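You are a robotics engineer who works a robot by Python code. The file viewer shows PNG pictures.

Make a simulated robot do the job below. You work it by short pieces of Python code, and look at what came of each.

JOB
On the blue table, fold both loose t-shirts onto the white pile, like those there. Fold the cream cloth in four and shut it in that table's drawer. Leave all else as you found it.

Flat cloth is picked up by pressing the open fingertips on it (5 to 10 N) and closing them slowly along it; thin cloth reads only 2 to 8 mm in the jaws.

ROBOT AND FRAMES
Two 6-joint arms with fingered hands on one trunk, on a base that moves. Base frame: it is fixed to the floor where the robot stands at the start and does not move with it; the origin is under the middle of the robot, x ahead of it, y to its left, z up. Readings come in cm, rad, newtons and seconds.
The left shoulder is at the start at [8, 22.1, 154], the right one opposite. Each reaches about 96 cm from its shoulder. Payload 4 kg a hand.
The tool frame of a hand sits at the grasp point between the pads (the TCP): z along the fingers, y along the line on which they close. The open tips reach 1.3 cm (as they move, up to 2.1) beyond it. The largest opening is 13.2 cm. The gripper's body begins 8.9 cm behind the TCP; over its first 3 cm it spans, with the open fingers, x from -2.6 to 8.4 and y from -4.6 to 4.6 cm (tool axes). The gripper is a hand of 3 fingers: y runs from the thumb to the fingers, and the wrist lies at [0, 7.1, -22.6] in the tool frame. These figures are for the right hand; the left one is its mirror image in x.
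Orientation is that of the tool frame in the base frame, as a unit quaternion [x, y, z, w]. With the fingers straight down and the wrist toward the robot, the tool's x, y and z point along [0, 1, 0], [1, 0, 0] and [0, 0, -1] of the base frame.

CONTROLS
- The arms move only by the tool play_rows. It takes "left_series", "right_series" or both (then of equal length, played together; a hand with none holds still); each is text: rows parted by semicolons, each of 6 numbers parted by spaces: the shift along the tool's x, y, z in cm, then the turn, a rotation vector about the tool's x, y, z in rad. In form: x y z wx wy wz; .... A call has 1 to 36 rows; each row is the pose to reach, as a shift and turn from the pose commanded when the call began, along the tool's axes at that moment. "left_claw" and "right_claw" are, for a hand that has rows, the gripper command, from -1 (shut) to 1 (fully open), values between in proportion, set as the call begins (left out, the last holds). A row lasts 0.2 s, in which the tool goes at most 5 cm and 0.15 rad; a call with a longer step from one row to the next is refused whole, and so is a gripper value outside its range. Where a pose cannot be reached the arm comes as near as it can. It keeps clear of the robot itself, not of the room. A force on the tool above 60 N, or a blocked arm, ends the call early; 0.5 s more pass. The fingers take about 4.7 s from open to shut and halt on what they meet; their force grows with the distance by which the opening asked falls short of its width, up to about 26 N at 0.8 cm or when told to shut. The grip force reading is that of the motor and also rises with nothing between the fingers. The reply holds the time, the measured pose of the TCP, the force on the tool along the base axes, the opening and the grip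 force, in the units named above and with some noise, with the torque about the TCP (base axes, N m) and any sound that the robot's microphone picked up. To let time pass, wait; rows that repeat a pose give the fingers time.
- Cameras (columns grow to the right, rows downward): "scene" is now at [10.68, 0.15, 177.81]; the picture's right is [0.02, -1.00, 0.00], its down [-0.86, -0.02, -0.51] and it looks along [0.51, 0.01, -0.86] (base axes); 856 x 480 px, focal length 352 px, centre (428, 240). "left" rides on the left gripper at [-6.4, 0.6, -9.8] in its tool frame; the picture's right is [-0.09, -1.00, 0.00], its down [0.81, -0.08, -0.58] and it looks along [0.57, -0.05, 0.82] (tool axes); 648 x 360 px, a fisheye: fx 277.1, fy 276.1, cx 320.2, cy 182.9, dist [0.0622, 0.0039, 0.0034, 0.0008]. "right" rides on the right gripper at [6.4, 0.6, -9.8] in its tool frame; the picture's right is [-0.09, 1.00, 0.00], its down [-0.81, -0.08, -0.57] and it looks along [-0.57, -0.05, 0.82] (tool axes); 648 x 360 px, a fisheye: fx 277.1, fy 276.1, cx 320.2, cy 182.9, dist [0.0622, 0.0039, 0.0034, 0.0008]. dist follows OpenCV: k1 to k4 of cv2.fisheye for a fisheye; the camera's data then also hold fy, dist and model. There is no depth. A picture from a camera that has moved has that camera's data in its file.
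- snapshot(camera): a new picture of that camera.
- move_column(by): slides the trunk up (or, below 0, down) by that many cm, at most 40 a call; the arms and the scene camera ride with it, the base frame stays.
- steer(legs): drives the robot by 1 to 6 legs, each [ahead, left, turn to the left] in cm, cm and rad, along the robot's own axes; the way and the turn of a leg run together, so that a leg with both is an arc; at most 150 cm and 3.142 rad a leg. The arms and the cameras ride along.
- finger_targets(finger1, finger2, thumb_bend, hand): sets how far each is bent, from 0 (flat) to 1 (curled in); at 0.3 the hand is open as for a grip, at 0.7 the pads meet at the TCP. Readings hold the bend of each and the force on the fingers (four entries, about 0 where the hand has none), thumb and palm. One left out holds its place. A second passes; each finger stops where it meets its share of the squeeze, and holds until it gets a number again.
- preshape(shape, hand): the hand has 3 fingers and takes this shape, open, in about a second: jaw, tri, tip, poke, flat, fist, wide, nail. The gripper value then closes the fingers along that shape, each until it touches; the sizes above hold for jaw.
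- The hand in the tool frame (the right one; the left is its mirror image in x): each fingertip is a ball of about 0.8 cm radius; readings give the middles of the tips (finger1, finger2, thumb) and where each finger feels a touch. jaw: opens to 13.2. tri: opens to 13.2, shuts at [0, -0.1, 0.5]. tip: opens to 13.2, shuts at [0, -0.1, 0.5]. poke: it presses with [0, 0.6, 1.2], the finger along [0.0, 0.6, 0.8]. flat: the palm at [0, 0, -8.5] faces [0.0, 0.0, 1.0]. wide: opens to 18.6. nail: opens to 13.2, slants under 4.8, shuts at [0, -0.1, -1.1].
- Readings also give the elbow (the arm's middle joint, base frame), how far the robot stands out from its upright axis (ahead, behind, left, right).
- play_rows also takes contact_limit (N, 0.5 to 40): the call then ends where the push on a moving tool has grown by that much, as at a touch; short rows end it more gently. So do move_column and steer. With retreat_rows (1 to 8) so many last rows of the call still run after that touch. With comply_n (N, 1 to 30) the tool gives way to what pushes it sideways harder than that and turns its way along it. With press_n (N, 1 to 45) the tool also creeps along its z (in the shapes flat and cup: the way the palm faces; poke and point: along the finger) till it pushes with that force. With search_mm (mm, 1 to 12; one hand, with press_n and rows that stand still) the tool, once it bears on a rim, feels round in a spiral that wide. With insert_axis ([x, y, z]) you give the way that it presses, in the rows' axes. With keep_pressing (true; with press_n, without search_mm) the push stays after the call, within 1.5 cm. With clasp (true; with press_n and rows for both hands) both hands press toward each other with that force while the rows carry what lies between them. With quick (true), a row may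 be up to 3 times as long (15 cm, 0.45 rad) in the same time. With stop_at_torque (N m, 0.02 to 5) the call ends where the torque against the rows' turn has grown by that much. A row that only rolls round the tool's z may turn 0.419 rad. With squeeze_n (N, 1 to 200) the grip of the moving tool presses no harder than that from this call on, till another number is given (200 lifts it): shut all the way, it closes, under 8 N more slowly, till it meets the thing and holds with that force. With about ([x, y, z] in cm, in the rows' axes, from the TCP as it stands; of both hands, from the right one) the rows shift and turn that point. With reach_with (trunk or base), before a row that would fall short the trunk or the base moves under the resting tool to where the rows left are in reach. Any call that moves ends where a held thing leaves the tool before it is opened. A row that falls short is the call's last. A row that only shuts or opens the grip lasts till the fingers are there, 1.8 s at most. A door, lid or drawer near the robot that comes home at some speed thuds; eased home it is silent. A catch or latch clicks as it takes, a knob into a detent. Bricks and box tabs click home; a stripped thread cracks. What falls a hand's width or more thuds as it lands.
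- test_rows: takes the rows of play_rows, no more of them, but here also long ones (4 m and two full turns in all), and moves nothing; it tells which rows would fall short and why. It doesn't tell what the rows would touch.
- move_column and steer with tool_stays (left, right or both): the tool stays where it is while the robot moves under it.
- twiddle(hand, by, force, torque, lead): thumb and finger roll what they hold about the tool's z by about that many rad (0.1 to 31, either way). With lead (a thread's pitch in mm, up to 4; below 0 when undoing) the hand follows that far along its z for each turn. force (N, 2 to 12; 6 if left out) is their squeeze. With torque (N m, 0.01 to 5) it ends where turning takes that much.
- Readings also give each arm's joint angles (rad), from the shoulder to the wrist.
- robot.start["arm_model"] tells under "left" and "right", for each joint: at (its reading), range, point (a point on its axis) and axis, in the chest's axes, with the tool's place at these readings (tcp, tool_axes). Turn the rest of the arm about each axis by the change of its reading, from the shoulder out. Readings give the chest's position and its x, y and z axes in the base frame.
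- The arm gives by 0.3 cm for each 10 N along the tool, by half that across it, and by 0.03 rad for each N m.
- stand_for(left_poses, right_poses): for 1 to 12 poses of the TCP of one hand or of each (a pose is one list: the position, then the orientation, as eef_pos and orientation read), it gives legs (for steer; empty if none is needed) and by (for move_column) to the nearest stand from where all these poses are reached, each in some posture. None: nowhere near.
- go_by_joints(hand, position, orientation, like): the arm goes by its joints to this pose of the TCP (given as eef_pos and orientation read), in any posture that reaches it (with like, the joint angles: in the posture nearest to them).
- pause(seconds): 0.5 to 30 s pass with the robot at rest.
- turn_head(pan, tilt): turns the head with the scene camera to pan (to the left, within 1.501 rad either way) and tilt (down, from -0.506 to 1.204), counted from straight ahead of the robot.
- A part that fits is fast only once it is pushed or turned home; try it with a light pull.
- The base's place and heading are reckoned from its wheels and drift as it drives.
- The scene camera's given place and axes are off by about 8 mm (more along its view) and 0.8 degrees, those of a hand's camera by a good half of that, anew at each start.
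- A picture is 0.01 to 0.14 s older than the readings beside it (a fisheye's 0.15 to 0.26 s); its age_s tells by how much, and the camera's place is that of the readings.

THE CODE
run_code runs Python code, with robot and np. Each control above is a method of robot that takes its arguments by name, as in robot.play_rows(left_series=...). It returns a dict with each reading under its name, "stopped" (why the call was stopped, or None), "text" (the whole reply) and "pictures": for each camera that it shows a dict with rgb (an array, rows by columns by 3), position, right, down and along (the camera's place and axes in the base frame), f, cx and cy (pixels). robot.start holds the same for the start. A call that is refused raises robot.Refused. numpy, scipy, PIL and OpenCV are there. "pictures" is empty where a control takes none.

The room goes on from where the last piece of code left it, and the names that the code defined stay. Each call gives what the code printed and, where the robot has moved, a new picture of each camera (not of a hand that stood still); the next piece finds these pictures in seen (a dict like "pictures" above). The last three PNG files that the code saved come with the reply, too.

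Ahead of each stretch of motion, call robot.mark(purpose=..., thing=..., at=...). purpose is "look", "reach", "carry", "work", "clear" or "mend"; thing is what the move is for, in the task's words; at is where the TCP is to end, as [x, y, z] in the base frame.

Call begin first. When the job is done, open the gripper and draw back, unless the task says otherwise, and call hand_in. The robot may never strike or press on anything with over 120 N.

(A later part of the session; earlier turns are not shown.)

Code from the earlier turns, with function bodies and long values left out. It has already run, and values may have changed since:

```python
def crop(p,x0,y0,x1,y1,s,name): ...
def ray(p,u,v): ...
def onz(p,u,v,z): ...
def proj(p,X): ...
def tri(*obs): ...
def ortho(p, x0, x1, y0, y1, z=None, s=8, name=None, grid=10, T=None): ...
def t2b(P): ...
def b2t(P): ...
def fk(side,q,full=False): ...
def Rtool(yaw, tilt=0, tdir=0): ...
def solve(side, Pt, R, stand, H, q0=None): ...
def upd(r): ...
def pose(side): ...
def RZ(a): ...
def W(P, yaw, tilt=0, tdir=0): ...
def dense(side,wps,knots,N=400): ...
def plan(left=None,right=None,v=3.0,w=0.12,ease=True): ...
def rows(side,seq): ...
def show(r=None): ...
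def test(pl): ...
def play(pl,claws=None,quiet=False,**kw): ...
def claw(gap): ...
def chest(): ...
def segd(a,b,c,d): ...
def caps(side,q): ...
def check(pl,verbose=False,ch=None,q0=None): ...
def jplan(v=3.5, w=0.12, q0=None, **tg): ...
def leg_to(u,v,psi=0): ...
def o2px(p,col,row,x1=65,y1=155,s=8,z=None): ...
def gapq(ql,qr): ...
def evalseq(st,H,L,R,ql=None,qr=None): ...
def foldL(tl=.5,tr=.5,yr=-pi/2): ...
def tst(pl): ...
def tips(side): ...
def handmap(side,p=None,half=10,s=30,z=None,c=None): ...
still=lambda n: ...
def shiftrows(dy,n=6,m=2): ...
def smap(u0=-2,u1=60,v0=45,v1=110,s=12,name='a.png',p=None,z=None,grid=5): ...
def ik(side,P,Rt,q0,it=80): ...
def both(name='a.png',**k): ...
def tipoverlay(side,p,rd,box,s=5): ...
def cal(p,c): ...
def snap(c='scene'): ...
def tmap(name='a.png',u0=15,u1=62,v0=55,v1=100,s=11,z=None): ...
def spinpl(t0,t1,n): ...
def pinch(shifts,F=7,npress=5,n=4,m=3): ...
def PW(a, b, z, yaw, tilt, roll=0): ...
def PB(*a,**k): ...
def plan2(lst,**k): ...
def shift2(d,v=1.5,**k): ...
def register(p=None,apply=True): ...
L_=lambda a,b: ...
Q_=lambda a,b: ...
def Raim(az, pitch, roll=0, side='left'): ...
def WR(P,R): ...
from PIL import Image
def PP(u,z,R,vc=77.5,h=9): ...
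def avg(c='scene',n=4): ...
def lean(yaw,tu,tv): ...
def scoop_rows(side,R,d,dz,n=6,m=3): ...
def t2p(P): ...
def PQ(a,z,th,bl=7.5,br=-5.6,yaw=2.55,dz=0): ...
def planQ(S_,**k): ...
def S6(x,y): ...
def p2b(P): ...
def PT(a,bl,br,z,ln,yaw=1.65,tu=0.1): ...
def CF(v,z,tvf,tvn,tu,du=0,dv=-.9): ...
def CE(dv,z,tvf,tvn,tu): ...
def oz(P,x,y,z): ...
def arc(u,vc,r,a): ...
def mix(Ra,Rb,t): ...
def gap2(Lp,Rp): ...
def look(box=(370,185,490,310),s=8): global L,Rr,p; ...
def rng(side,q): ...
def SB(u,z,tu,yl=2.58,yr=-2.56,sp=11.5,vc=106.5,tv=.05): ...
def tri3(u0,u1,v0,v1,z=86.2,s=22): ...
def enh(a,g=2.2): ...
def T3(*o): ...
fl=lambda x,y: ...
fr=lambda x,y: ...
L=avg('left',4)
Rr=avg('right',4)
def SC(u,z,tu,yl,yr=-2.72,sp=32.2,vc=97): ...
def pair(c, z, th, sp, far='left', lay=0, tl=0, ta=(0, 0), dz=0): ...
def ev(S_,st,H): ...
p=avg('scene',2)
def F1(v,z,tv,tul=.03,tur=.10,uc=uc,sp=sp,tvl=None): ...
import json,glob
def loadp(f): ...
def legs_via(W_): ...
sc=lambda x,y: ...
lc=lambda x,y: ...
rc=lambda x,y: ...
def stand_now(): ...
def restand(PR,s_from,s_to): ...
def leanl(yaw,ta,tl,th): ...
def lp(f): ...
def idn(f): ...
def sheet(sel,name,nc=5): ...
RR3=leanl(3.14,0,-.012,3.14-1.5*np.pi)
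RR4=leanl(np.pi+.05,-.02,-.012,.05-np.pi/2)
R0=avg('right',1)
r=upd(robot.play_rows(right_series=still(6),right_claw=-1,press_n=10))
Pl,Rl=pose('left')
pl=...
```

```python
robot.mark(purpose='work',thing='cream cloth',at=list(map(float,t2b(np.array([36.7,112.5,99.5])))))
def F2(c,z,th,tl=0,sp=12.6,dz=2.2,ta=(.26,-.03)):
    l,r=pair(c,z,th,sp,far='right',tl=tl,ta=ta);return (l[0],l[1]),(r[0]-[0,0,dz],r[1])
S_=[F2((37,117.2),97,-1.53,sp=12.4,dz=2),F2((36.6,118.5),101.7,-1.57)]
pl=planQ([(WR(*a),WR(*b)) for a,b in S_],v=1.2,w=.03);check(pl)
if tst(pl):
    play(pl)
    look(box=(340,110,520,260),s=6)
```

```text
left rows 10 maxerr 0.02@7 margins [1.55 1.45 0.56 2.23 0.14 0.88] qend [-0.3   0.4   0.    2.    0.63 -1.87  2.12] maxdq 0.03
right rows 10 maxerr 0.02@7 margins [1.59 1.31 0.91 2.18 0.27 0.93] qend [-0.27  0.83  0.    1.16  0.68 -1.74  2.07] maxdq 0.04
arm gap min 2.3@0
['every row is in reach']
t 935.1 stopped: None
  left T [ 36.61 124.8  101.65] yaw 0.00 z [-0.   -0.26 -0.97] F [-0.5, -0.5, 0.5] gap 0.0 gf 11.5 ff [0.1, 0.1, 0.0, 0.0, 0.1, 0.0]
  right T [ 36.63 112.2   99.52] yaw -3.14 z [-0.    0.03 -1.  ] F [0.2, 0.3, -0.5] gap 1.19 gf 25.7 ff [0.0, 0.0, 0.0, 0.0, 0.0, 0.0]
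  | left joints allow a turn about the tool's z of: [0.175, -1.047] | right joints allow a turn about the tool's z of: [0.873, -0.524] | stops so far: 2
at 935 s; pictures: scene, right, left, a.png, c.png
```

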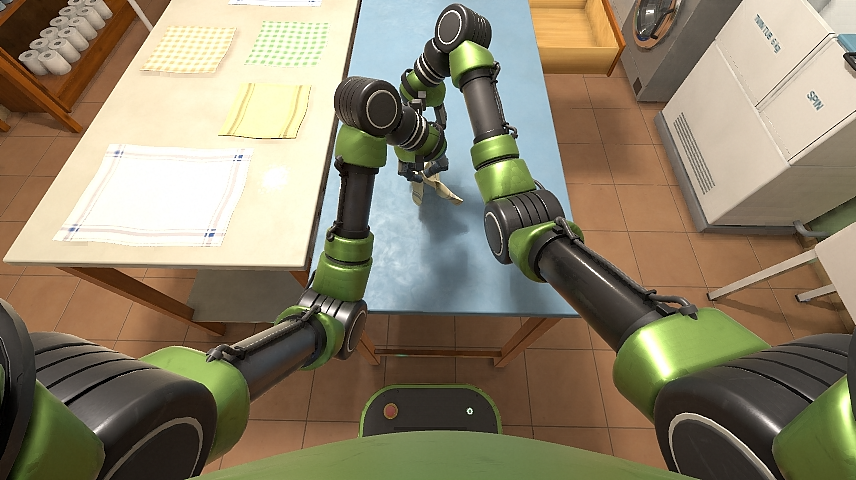

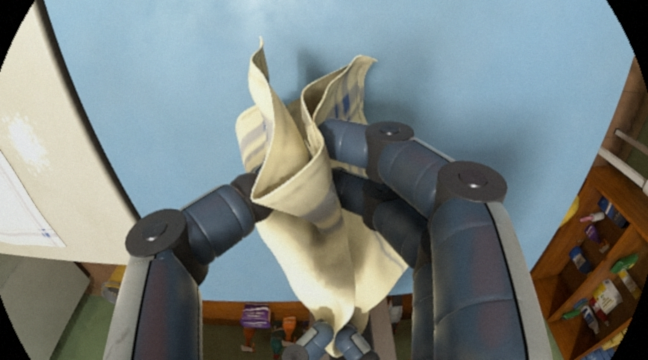

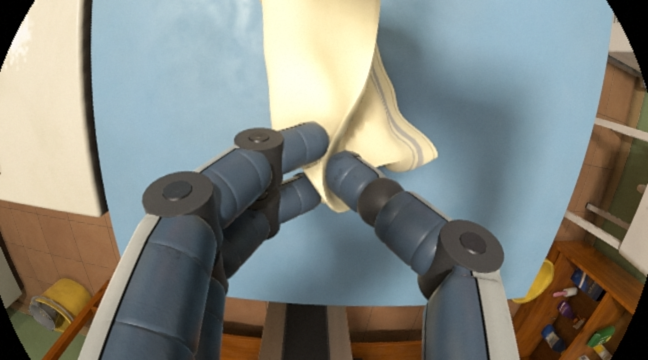

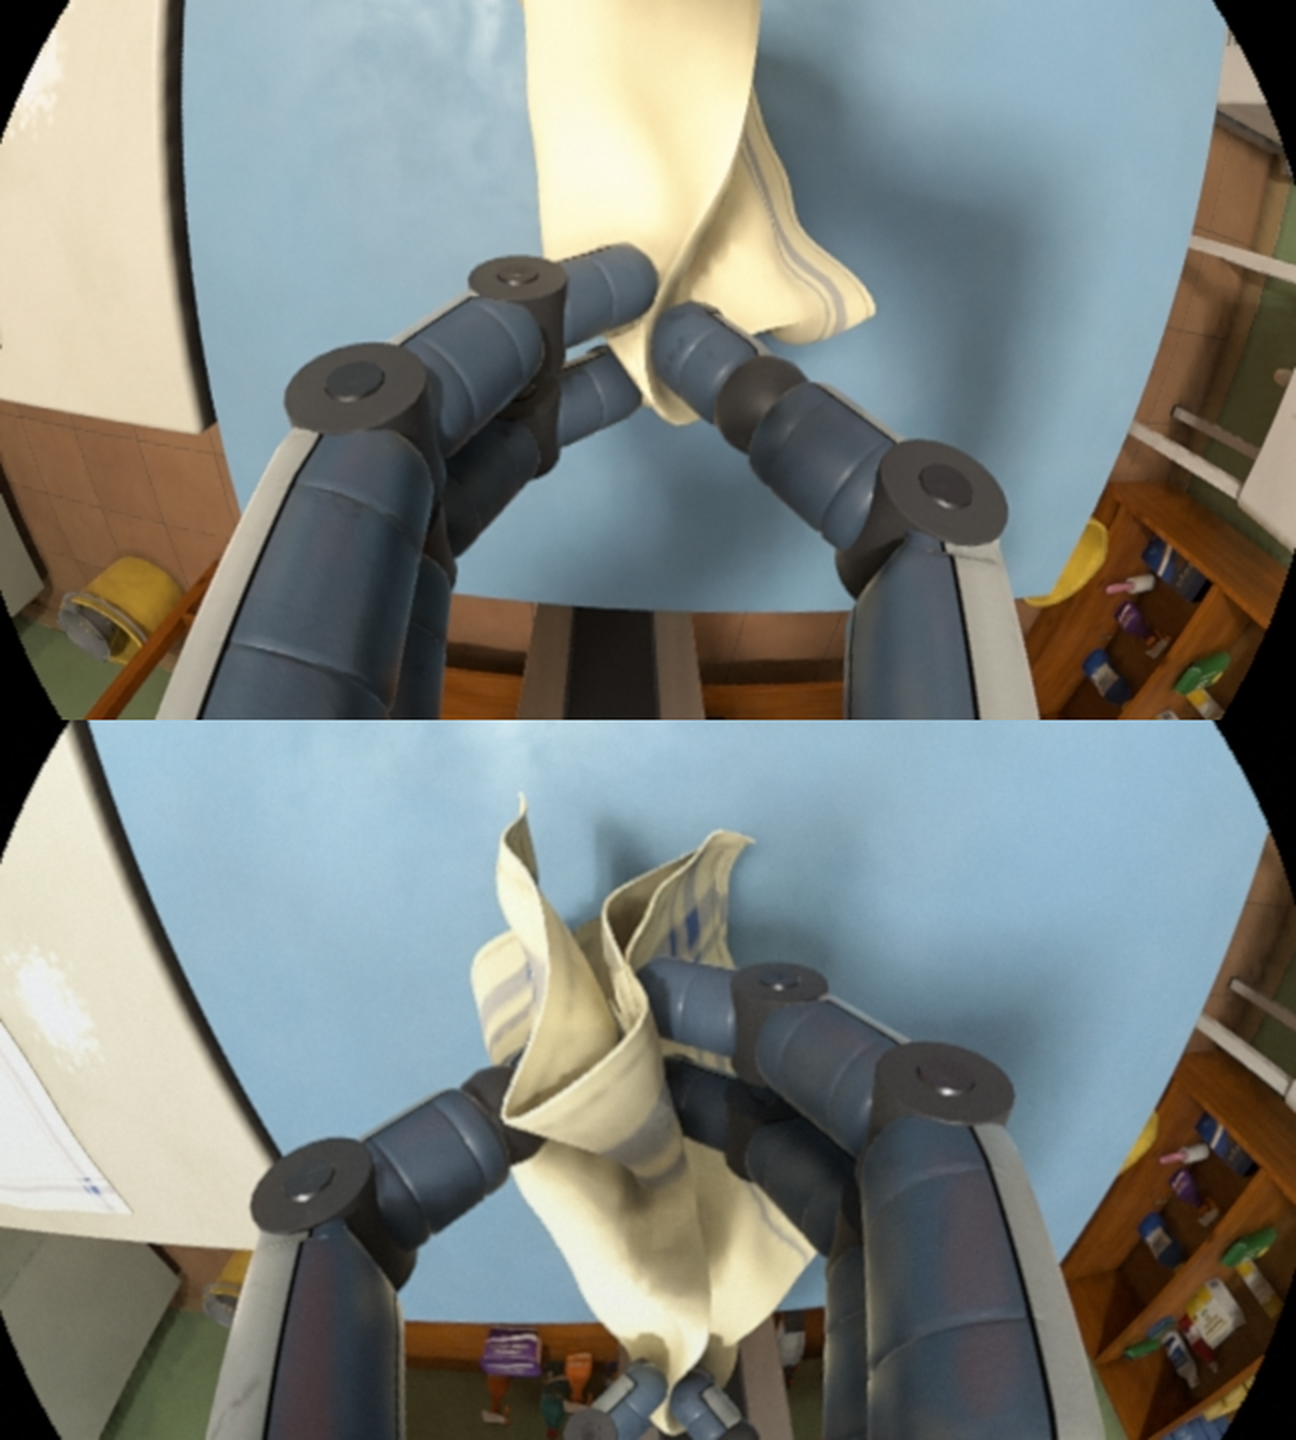

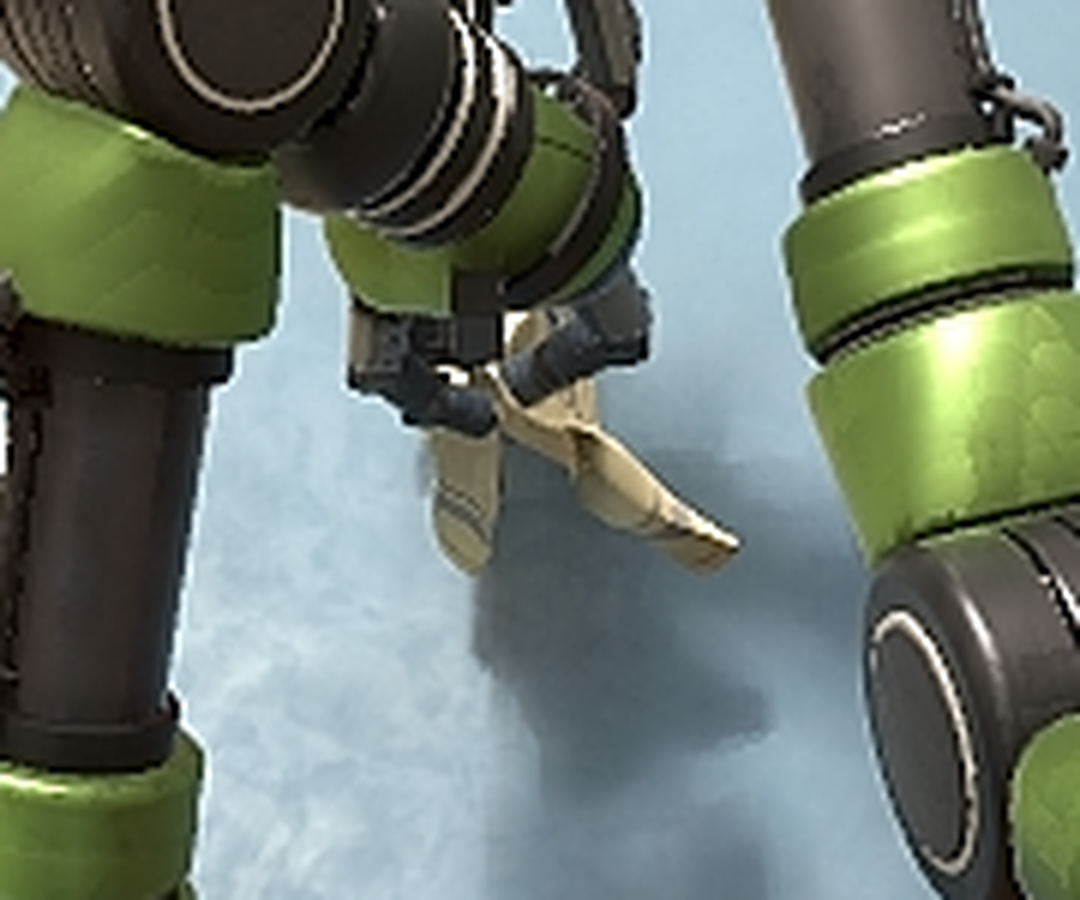

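```python
fs=sorted(glob.glob('pics/*_scene.json'),key=idn)
cand=[f for f in fs[-160:] if abs(b2t(np.array(json.load(open(f))['position']))[1]-81)<4 and b2t(np.array(json.load(open(f))['position']))[0]<-20]
ps=lp(cand[0]);print(cand[0])
ortho(ps,-130,20,-70,110,z=0,s=5,T=t2b,grid=10,name='b.png')
ZF=70.5
LAY2=[(0,14.6,0),(1.5,13.2,-.05),(4,11.3,-.12),(7,8.6,-.2),(10,5.6,-.3),(12.5,3.4,-.38),(13.8,2.6,-.42)]
def G2(v,z,tl,uc=-16.3,dz=2.2,tlr=None,sp=12.6,ta=(.24,-.03)):
    l,_=F2((uc,v),z,0,tl=tl,dz=dz,sp=sp,ta=ta);_,r=F2((uc,v),z,0,tl=tl if tlr is None else tlr,dz=dz,sp=sp,ta=ta);return l,r
for bu in(-58,-63):
  for bv in(22,27):
    for Hh in(128,134,140):
        print(bu,bv,Hh,ev([G2(22+d,ZF+z,t,dz=2.2-1.9*d/13.8) for d,z,t in LAY2[::2]],(bu,bv,0),Hh))
```

```text
pics/1378_scene.json
-58 22 128 [(2.4, 0.0, 0.0, 0.2), (2.3, 0.0, 0.0, 0.22), (2.2, 0.0, 0.0, 0.39), (2.1, 0.0, 0.0, 0.27)]
-58 22 134 [(2.4, 0.0, 0.0, 0.32), (2.3, 0.0, 0.0, 0.37), (2.2, 0.0, 0.0, 0.54), (2.1, 0.0, 0.0, 0.35)]
-58 22 140 [(2.4, 0.0, 0.0, 0.47), (2.3, 0.0, 0.0, 0.54), (2.2, 0.0, 0.0, 0.62), (2.1, 0.0, 0.0, 0.42)]
-58 27 128 [(2.0, 0.0, 0.0, 0.17), (2.3, 0.0, 0.0, 0.25), (2.2, 0.0, 0.0, 0.38), (2.1, 0.0, 0.0, 0.46)]
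-58 27 134 [(2.4, 0.0, 0.0, 0.3), (2.3, 0.0, 0.0, 0.39), (2.2, 0.0, 0.0, 0.54), (2.1, 0.0, 0.0, 0.54)]
-58 27 140 [(2.4, 0.0, 0.0, 0.43), (2.3, 0.0, 0.0, 0.53), (2.2, 0.0, 0.0, 0.71), (2.1, 0.0, 0.0, 0.61)]
-63 22 128 [(2.4, 0.0, 0.0, 0.26), (2.3, 0.0, 0.0, 0.33), (2.2, 0.0, 0.0, 0.43), (2.1, 0.0, 0.0, 0.31)]
-63 22 134 [(2.4, 0.0, 0.0, 0.39), (2.3, 0.0, 0.0, 0.47), (2.2, 0.0, 0.0, 0.53), (2.1, 0.0, 0.0, 0.38)]
-63 22 140 [(2.4, 0.0, 0.0, 0.52), (2.3, 0.0, 0.0, 0.63), (2.2, 0.0, 0.0, 0.62), (9.5, 0.0, 14.2, 0.33)]
-63 27 128 [(2.0, 0.0, 0.0, 0.19), (2.3, 0.0, 0.0, 0.27), (2.2, 0.0, 0.0, 0.42), (2.1, 0.0, 0.0, 0.47)]
-63 27 134 [(2.4, 0.0, 0.0, 0.31), (2.3, 0.0, 0.0, 0.41), (2.2, 0.0, 0.0, 0.58), (2.1, 0.0, 0.0, 0.54)]
-63 27 140 [(2.4, 0.0, 0.0, 0.45), (2.3, 0.0, 0.0, 0.56), (2.2, 0.0, 0.0, 0.76), (2.1, 0.0, 0.0, 0.34)]
at 935 s; pictures: b.png
```

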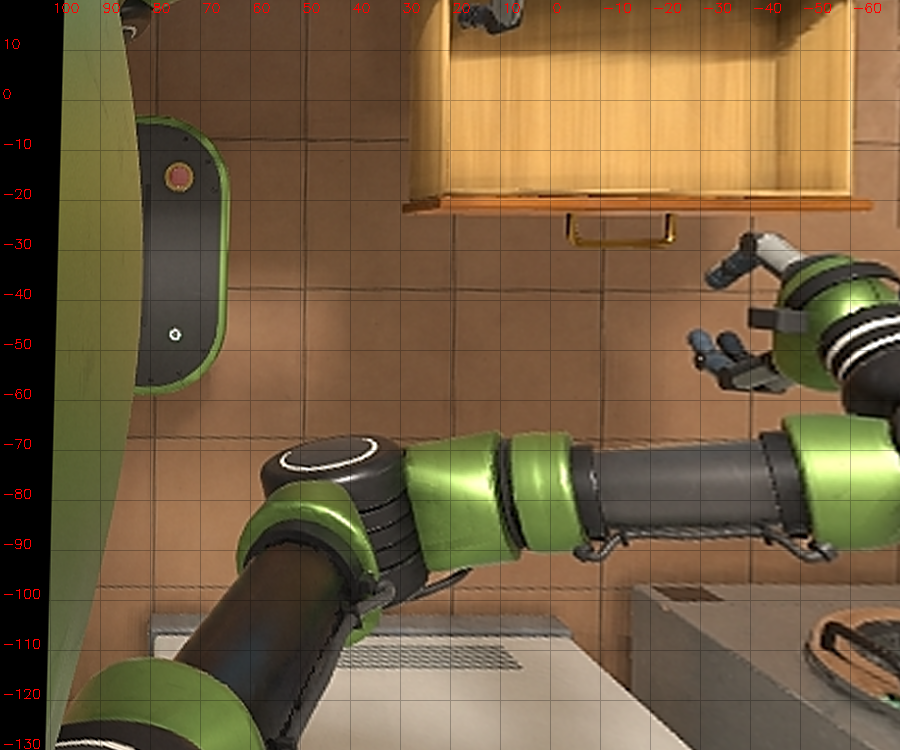

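```python
sd=(-59,27,0);sn=stand_now()
robot.mark(purpose='carry',thing='cream cloth',at=list(map(float,t2b(np.array([-10,22,99])))))
upd(robot.move_column(by=16));Hn=b2t(chest()[0])[2]
a,b=[restand(x,sd,sn) for x in G2(23,Hn-48.5,0)]
pl=plan(left=[WR(*a)],right=[WR(*b)],v=2.0,w=.05);check(pl)
if tst(pl):
    play(pl)
    lg=legs_via([(-20,182,-np.pi/2),(-32,170,-np.pi/2),(-34,120,-np.pi/2)]);print(np.round(lg,2))
    r=upd(robot.steer(legs=lg));register();print(stand_now());show(r)
```

```text
left rows 15 maxerr 0.01@0 margins [1.17 0.97 0.37 2.24 0.15 0.77] qend [-0.7  -0.18  0.    2.19  0.39 -1.38  2.24] maxdq 0.05
right rows 15 maxerr 0.02@13 margins [1.6  1.31 0.79 2.17 0.23 0.91] qend [-0.26  0.16  0.    1.77  0.69 -1.7   2.01] maxdq 0.07
arm gap min 2.4@14
['every row is in reach']
t 941.6 stopped: None
  left T [ 30.44 144.15 101.55] yaw 0.02 z [ 0.   -0.23 -0.97] F [-0.1, -0.6, 0.7] gap 0.0 gf 11.7 ff [0.0, 0.0, 0.1, 0.0, 0.0, 0.1]
  right T [ 30.77 131.53  99.3 ] yaw -3.12 z [-0.    0.03 -1.  ] F [0.0, -0.7, -1.0] gap 1.19 gf 26.1 ff [0.1, 0.0, 0.0, 0.0, 0.0, 0.0]
  | left joints allow a turn about the tool's z of: [0.873, -0.524] | right joints allow a turn about the tool's z of: [1.047, -0.524] | stops so far: 2
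[[ -1.97 -53.59  -0.02]
 [ 12.   -12.     0.  ]
 [ 50.    -2.     0.  ]]
reg [-0.5538, -0.5614, 0.0093] n 180 24 res 0.09
reg [-0.0071, 0.0115, -0.0005] n 183 24 res 0.05
(-34.325187113510296, 119.42662515119449, -1.5825898236664018)
t 949.6 stopped: None
  left T [-38.53  83.33 101.53] yaw -0.01 z [-0.   -0.23 -0.97] F [-0.5, -0.2, 0.7] gap 0.0 gf 11.2 ff [0.0, 0.0, 0.0, 0.0, 0.0, 0.0]
  right T [-38.56  70.75  99.23] yaw 3.13 z [ 0.    0.03 -1.  ] F [-0.4, 0.0, 0.0] gap 1.19 gf 26.3 ff [0.1, 0.1, 0.0, 0.1, 0.0, 0.0]
  | stops so far: 2
at 950 s; pictures: scene, right, left
```

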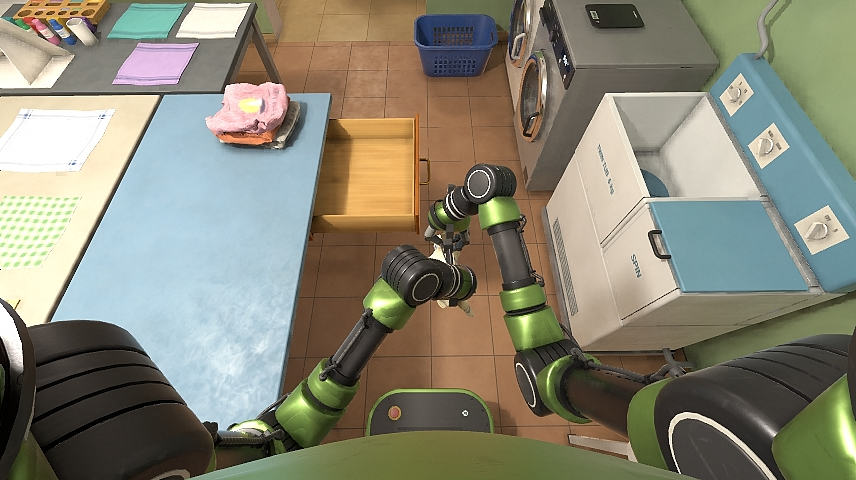

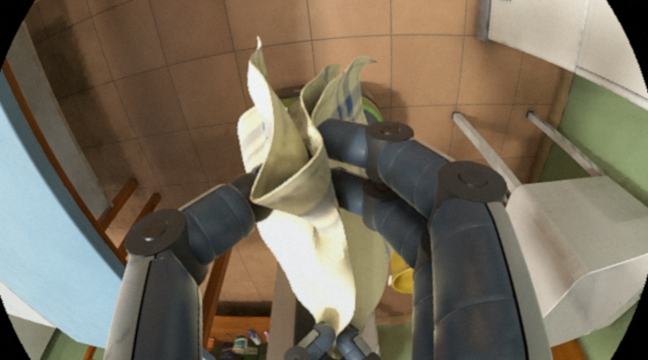

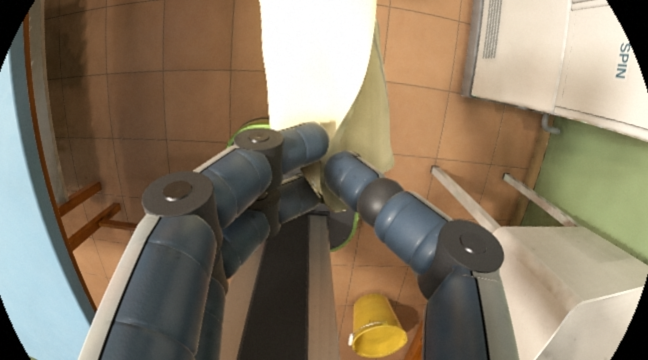

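```python
lg=legs_via([(-46,94,0),(-59,70,0),sd]);print(np.round(lg,2))
r=upd(robot.steer(legs=lg));register();print(stand_now());show(r)
look(box=(330,170,560,370),s=5)
```

```text
[[ 10.99 -29.12   1.58]
 [-13.   -24.    -0.  ]
 [ -0.   -43.     0.  ]]
reg [-0.0603, -2.9027, -0.0035] n 261 72 res 0.09
reg [0.0005, -0.0181, 0.0] n 261 72 res 0.07
(-59.463623528409784, 29.280387212733963, -0.010146893412109614)
t 958.7 stopped: None
  left T [-23.39  24.68 101.53] yaw 1.57 z [ 0.24 -0.   -0.97] F [0.7, -0.1, 0.3] gap 0.0 gf 12.0 ff [0.0, 0.0, 0.0, 0.1, 0.0, 0.0]
  right T [-10.82  24.64  99.25] yaw -1.58 z [-0.03  0.   -1.  ] F [-0.4, -0.3, -0.9] gap 1.17 gf 25.3 ff [0.0, 0.0, 0.1, 0.0, 0.0, 0.1]
  | stops so far: 2 | cut short: leg 1
at 959 s; pictures: scene, right, left, a.png, c.png
```

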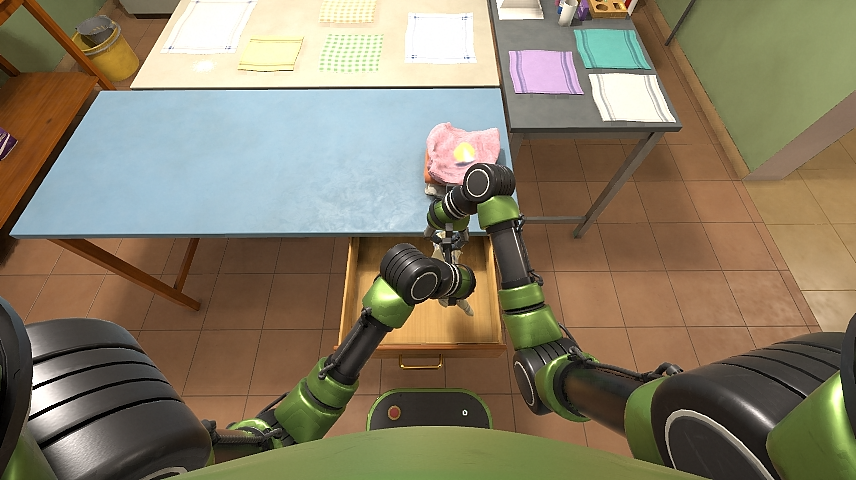

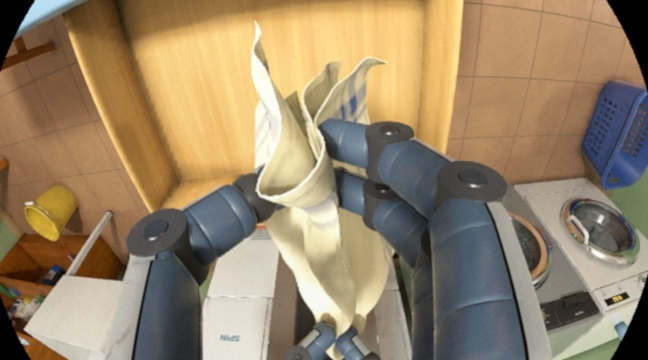

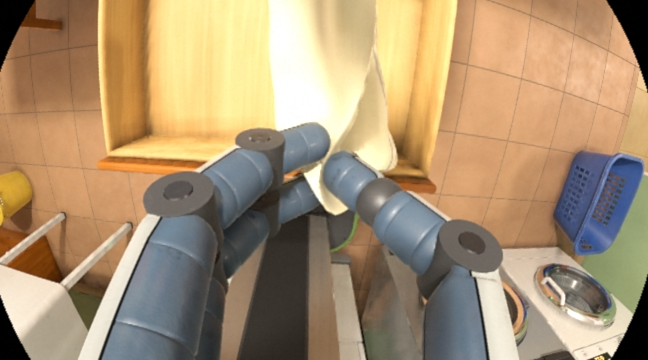

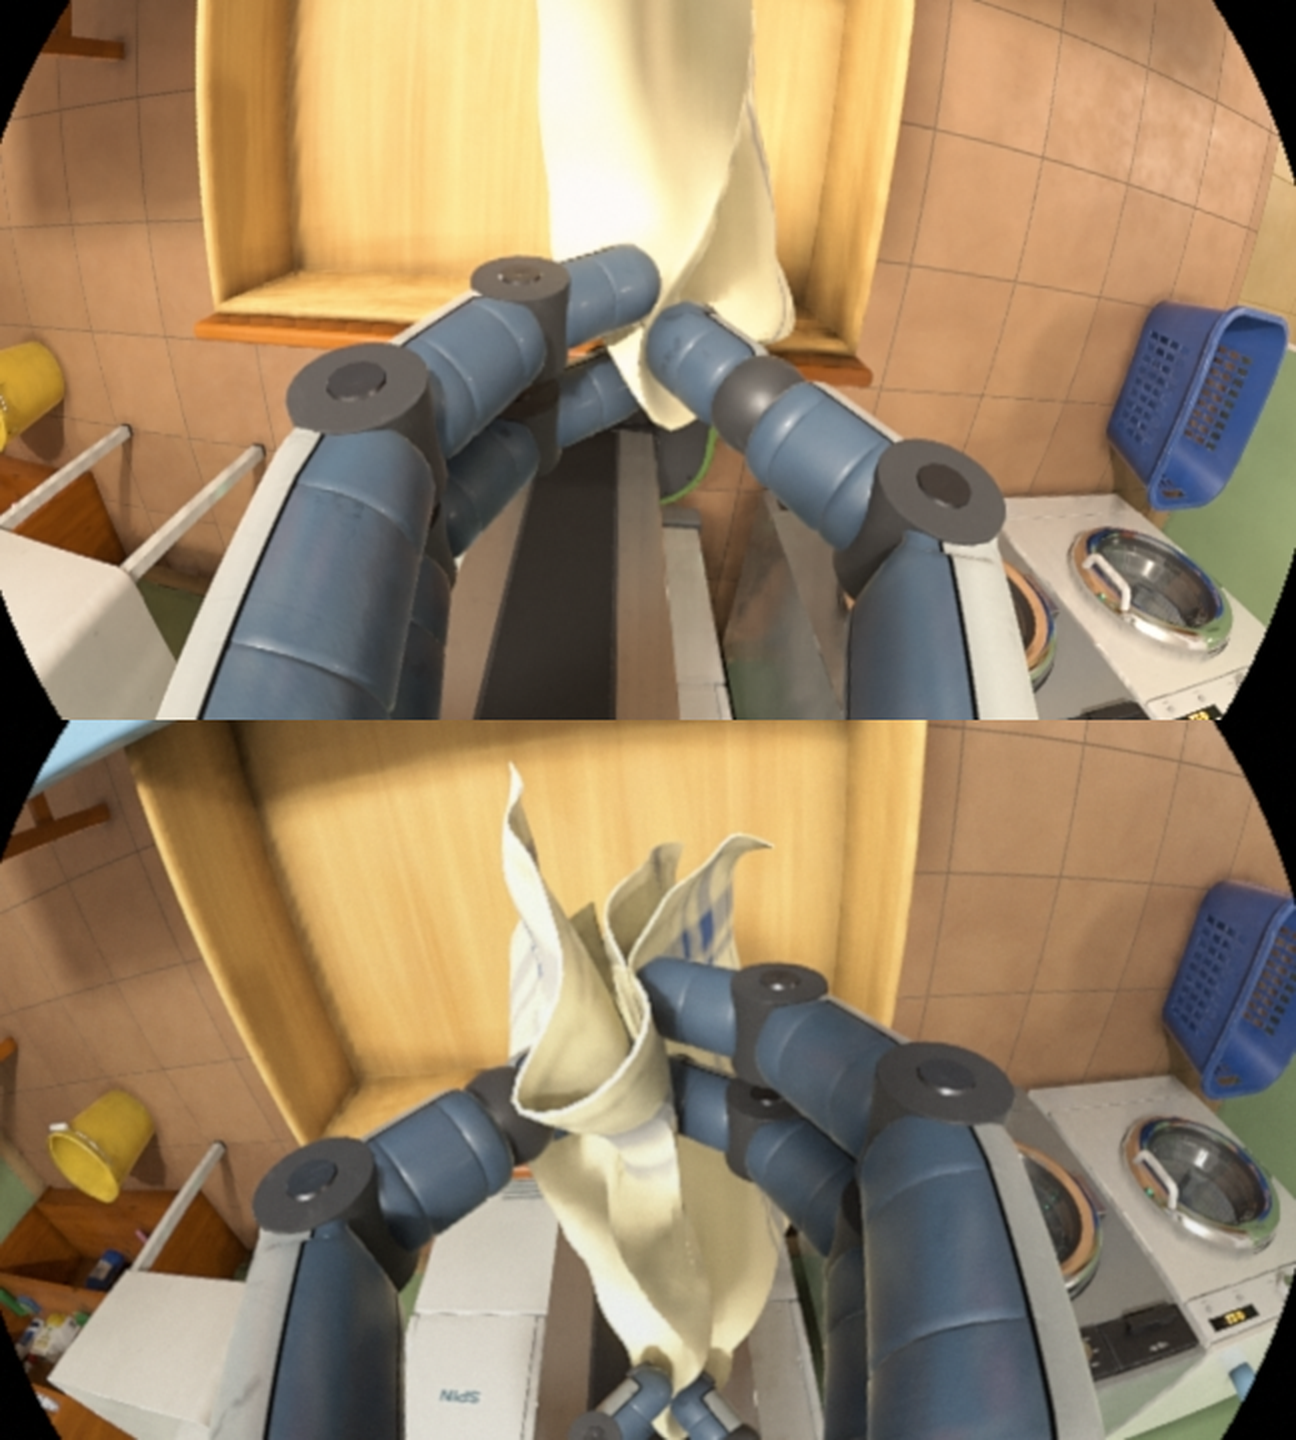

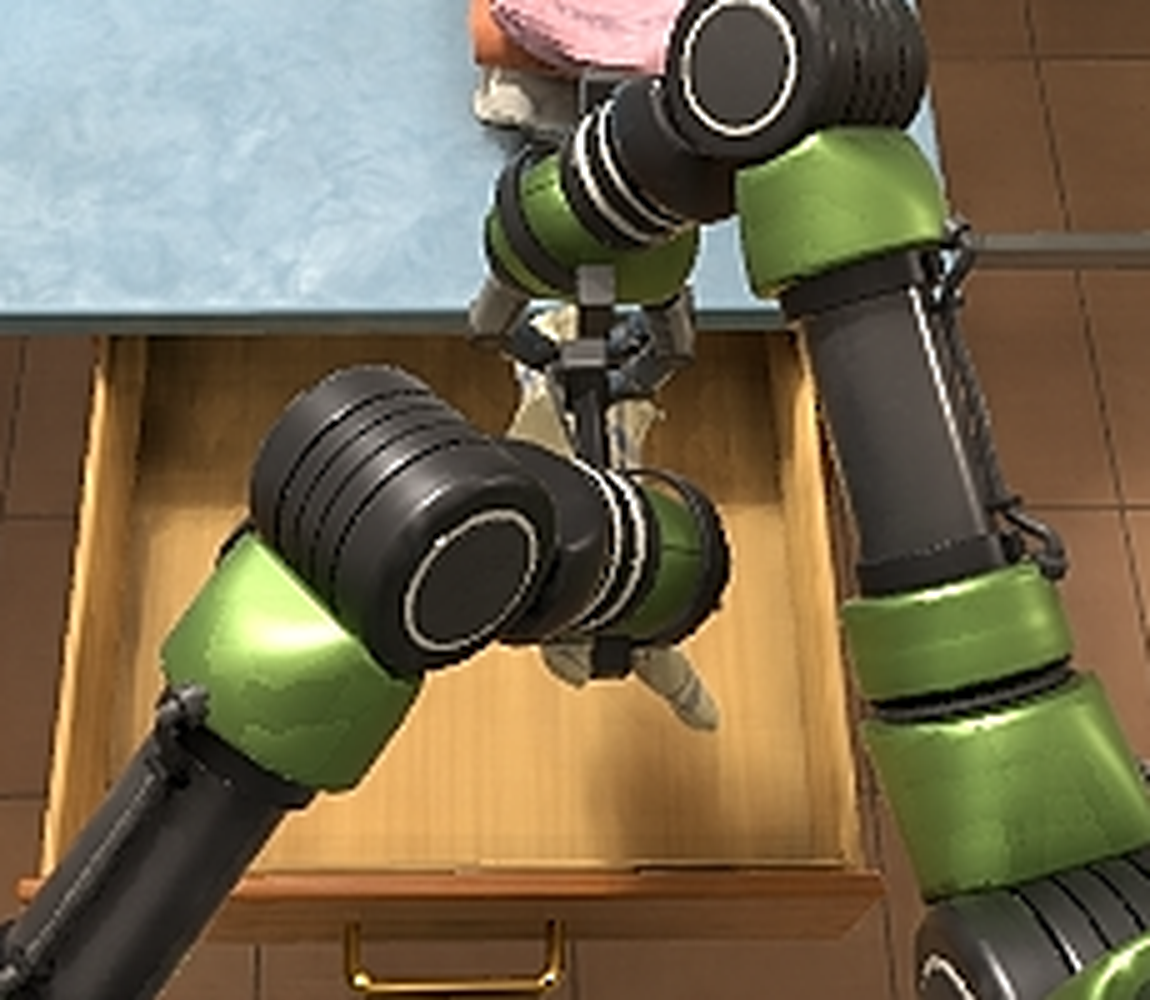

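```python
print([l for l in r['text'].split('\n') if 'cut' in l or 'stop' in l or 'sound' in l])
sc=lambda x,y:(330+x/5-.5,170+y/5-.5)
print('flared tip',T3((L,790/2,328/2),(p,*sc(712,724))))
print('near-left panel corner',oz(L,197/2,325/2,82),oz(p,*sc(20,883),82),'right',oz(L,868/2,368/2,82),oz(p,*sc(878,878),82))
print('front rim',oz(L,215/2,306/2,79.5),oz(p,*sc(500,862),79.5),'floor corner',oz(L,302/2,272/2,70.5),oz(Rr,360/2,360/2,70.5))
print('right seam',oz(Rr,845/2,150/2,70.5),oz(L,820/2,150/2,70.5),'table edge',oz(Rr,90/2,20/2,85.3),oz(p,*sc(300,313),85.3))
for z in(88,90,92): print(z,[oz(Rr,x/2,(y-720)/2,z).tolist() for x,y in((512,763),(590,905),(668,845),(772,846))])
print('open corner',T3((Rr,772/2,126/2),(p,*sc(663,408))))
```

```text
['stops so far: 2', 'cut short: leg 1']
flared tip ([-25.7, 18.2, 91.6], [0.17, 0.17])
near-left panel corner [-30.8  53.2  82. ] [-30.9  52.8  82. ] right [-30.6   9.2  82. ] [-31.1   9.3  82. ]
front rim [-30.2  53.5  79.5] [-29.6  28.4  79.5] floor corner [-29.7  51.4  70.5] [-29.7  52.   70.5]
right seam [-15.4  10.   70.5] [-17.5  10.6  70.5] table edge [ 1.5 49.7 85.3] [ 0.3 39.6 85.3]
88 [[-5.4, 28.3, 88.0], [-11.1, 26.3, 88.0], [-9.1, 23.1, 88.0], [-9.4, 19.2, 88.0]]
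90 [[-5.3, 27.8, 90.0], [-10.5, 26.0, 90.0], [-8.7, 23.1, 90.0], [-8.9, 19.6, 90.0]]
92 [[-5.2, 27.4, 92.0], [-9.9, 25.8, 92.0], [-8.2, 23.2, 92.0], [-8.5, 20.1, 92.0]]
open corner ([-8.7, 19.7, 90.8], [0.05, 0.05])
at 959 s; pictures: none, as the robot has not moved
```

```python
def G3(v,z,dz,dv,tl,tlr,uc=-16.8,sp=12.9):
    return (WR((uc-sp/2,v,z),lean(1.57,.22,tl)),WR((uc+sp/2,v-dv,z-dz),lean(-1.57,0,tlr)))
v0=20
S0=[G3(v0+.5,84.6,2.2,0,0,0)]
S1=[G3(v0+2.7,82.7,2.2,.2,-.06,-.06),G3(v0+5.5,80.6,2.0,.7,-.13,-.14),G3(v0+9,77.9,1.6,1.3,-.22,-.25),G3(v0+12.5,75.3,1.0,1.8,-.32,-.37),G3(v0+15.2,73.7,.5,2.0,-.39,-.46),G3(v0+16.2,73.3,.3,2.1,-.41,-.49)]
robot.mark(purpose='carry',thing='cream cloth',at=list(map(float,S1[-1][1][0])))
r=upd(robot.move_column(by=-15));show(r)
pl=planQ(S0+S1,v=1.2,w=.05);check(pl);tst(pl)
look(box=(330,170,560,370),s=5)
```

```text
t 961.8 stopped: None
  left T [-23.41  24.77  86.62] yaw 1.57 z [ 0.24 -0.   -0.97] F [0.9, -0.4, 0.8] gap 0.0 gf 11.6 ff [0.0, 0.0, 0.0, 0.1, 0.0, 0.0]
  right T [-10.86  24.7   84.35] yaw -1.58 z [-0.03  0.   -1.  ] F [-0.5, 0.8, -0.1] gap 1.17 gf 26.0 ff [0.1, 0.0, 0.1, 0.0, 0.0, 0.0]
  | stops so far: 2
left rows 23 maxerr 0.02@4 margins [1.09 0.78 0.39 1.72 0.6  0.7 ] qend [ 0.03 -0.36  0.    1.81  1.14 -1.4   1.28] maxdq 0.07
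right rows 23 maxerr 0.02@2 margins [1.21 1.27 0.79 2.16 0.28 0.8 ] qend [-0.66  0.41  0.    1.11  0.17 -1.39  2.2 ] maxdq 0.06
arm gap min 2.0@22
['every row is in reach']
at 962 s; pictures: scene, right, left, a.png, c.png
```

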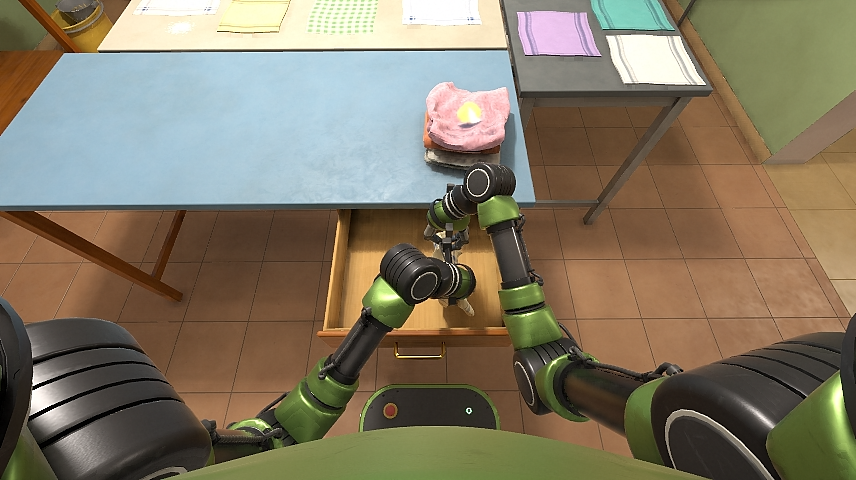

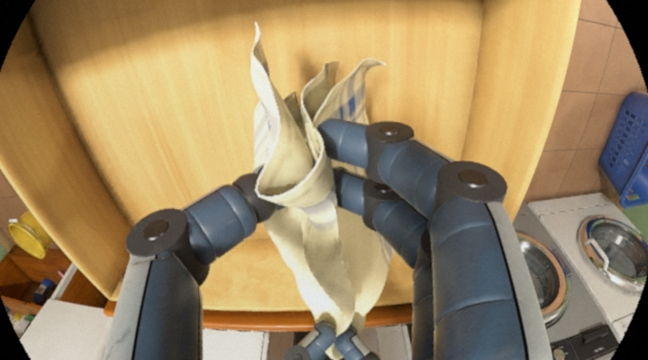

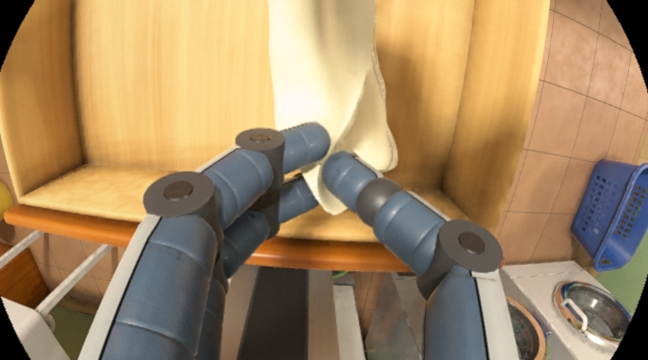

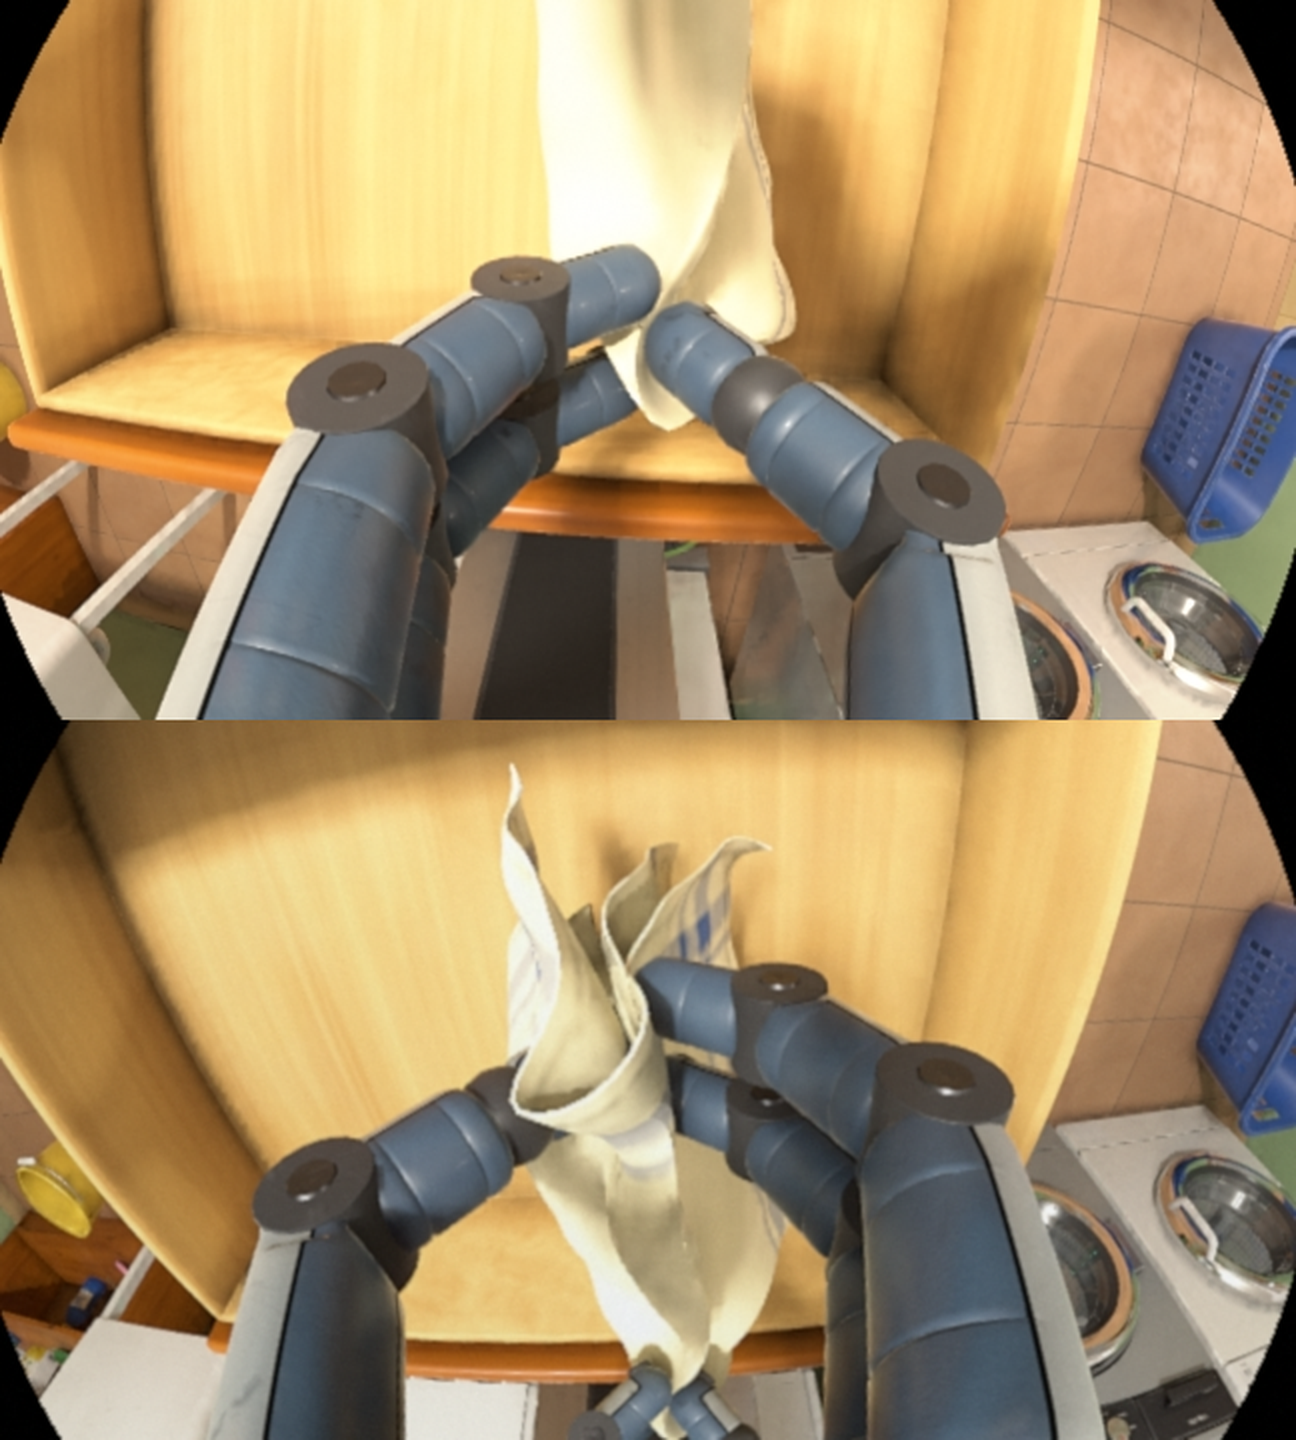

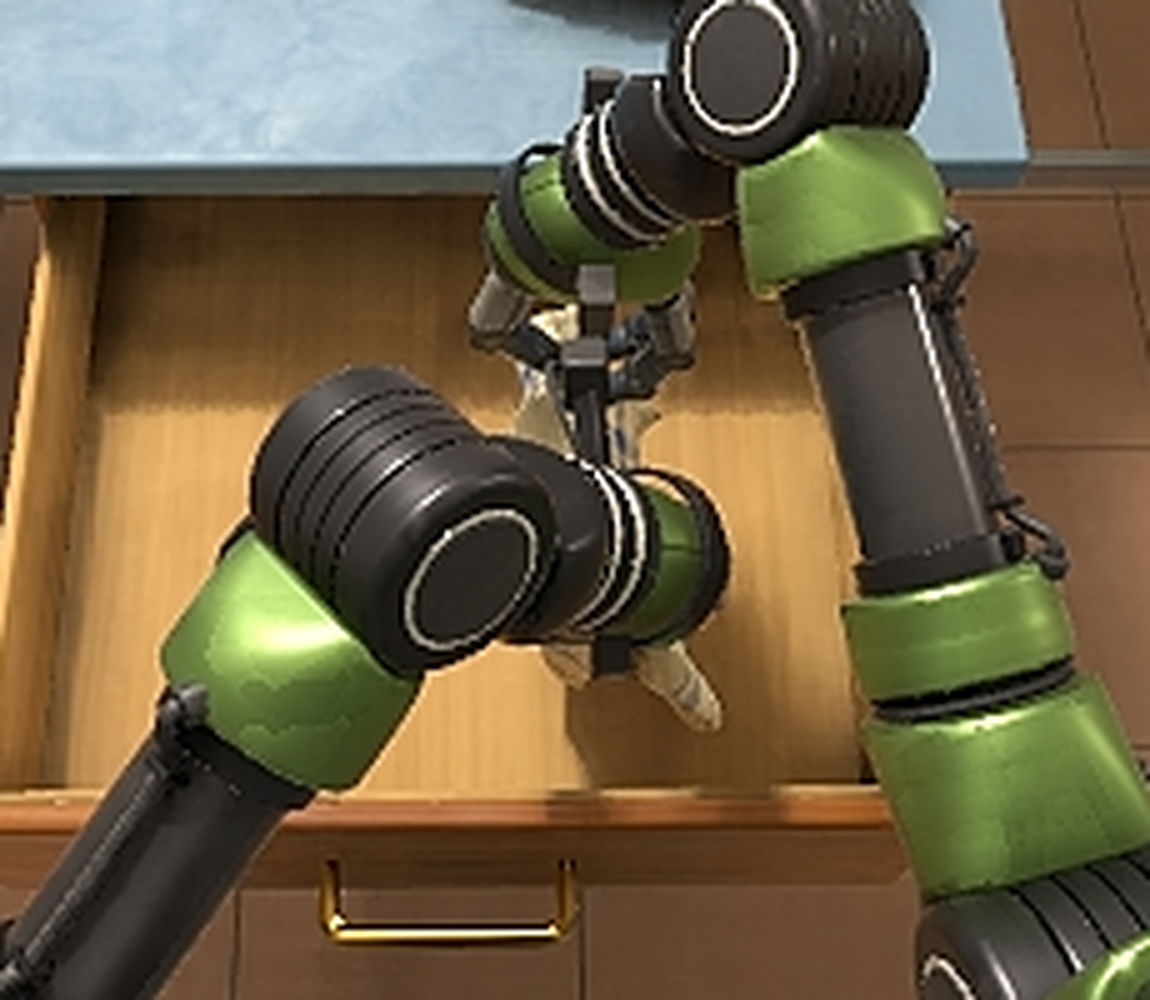

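```python
fs=sorted(glob.glob('pics/*_left.json'),key=idn)[-10:]
Lh=[d for d in map(lp,fs) if d['position'][2]>110][-1]
print('floor corner',T3((Lh,302/2,272/2),(L,168/2,331/2)))
v0=21
S0=[G3(v0+.7,84.8,2.2,0,0,0)]
S1=[G3(v0+2.7,82.7,2.2,.2,-.06,-.06),G3(v0+5.5,80.6,2.0,.7,-.13,-.14),G3(v0+9,77.9,1.6,1.3,-.22,-.25),G3(v0+12.5,75.3,1.0,1.8,-.32,-.37),G3(v0+15.2,73.7,.5,2.0,-.39,-.46),G3(v0+16.2,73.3,.3,2.1,-.41,-.49)]
pl=planQ(S0+S1[:3],v=1.1,w=.05);check(pl)
play(pl)
look(box=(330,170,560,370),s=5)
```

```text
floor corner ([-29.3, 50.6, 72.4], [0.02, 0.02])
left rows 16 maxerr 0.02@2 margins [1.11 0.81 0.39 2.04 0.62 0.72] qend [-0.37 -0.34  0.    2.01  0.83 -1.19  1.73] maxdq 0.06
right rows 16 maxerr 0.02@3 margins [1.4  1.28 0.8  2.17 0.29 0.96] qend [-0.47  0.22  0.    1.48  0.4  -1.5   2.04] maxdq 0.03
arm gap min 2.1@4
t 965.6 stopped: None
  left T [-23.18  30.07  77.81] yaw 1.54 z [ 0.22 -0.22 -0.95] F [3.2, 0.0, 0.5] gap 0.0 gf 26.2 ff [0.1, 0.0, 0.0, 0.0, 0.1, 0.0]
  right T [-10.35  28.72  76.2 ] yaw -1.57 z [-0.   -0.25 -0.97] F [-2.0, -0.9, 0.3] gap 1.17 gf 26.4 ff [0.1, 0.0, 0.0, 0.0, 0.0, 0.0]
  | left joints allow a turn about the tool's z of: [1.222, -0.873] | right joints allow a turn about the tool's z of: [0.873, -0.873] | stops so far: 2
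at 966 s; pictures: scene, right, left, a.png, c.png
```

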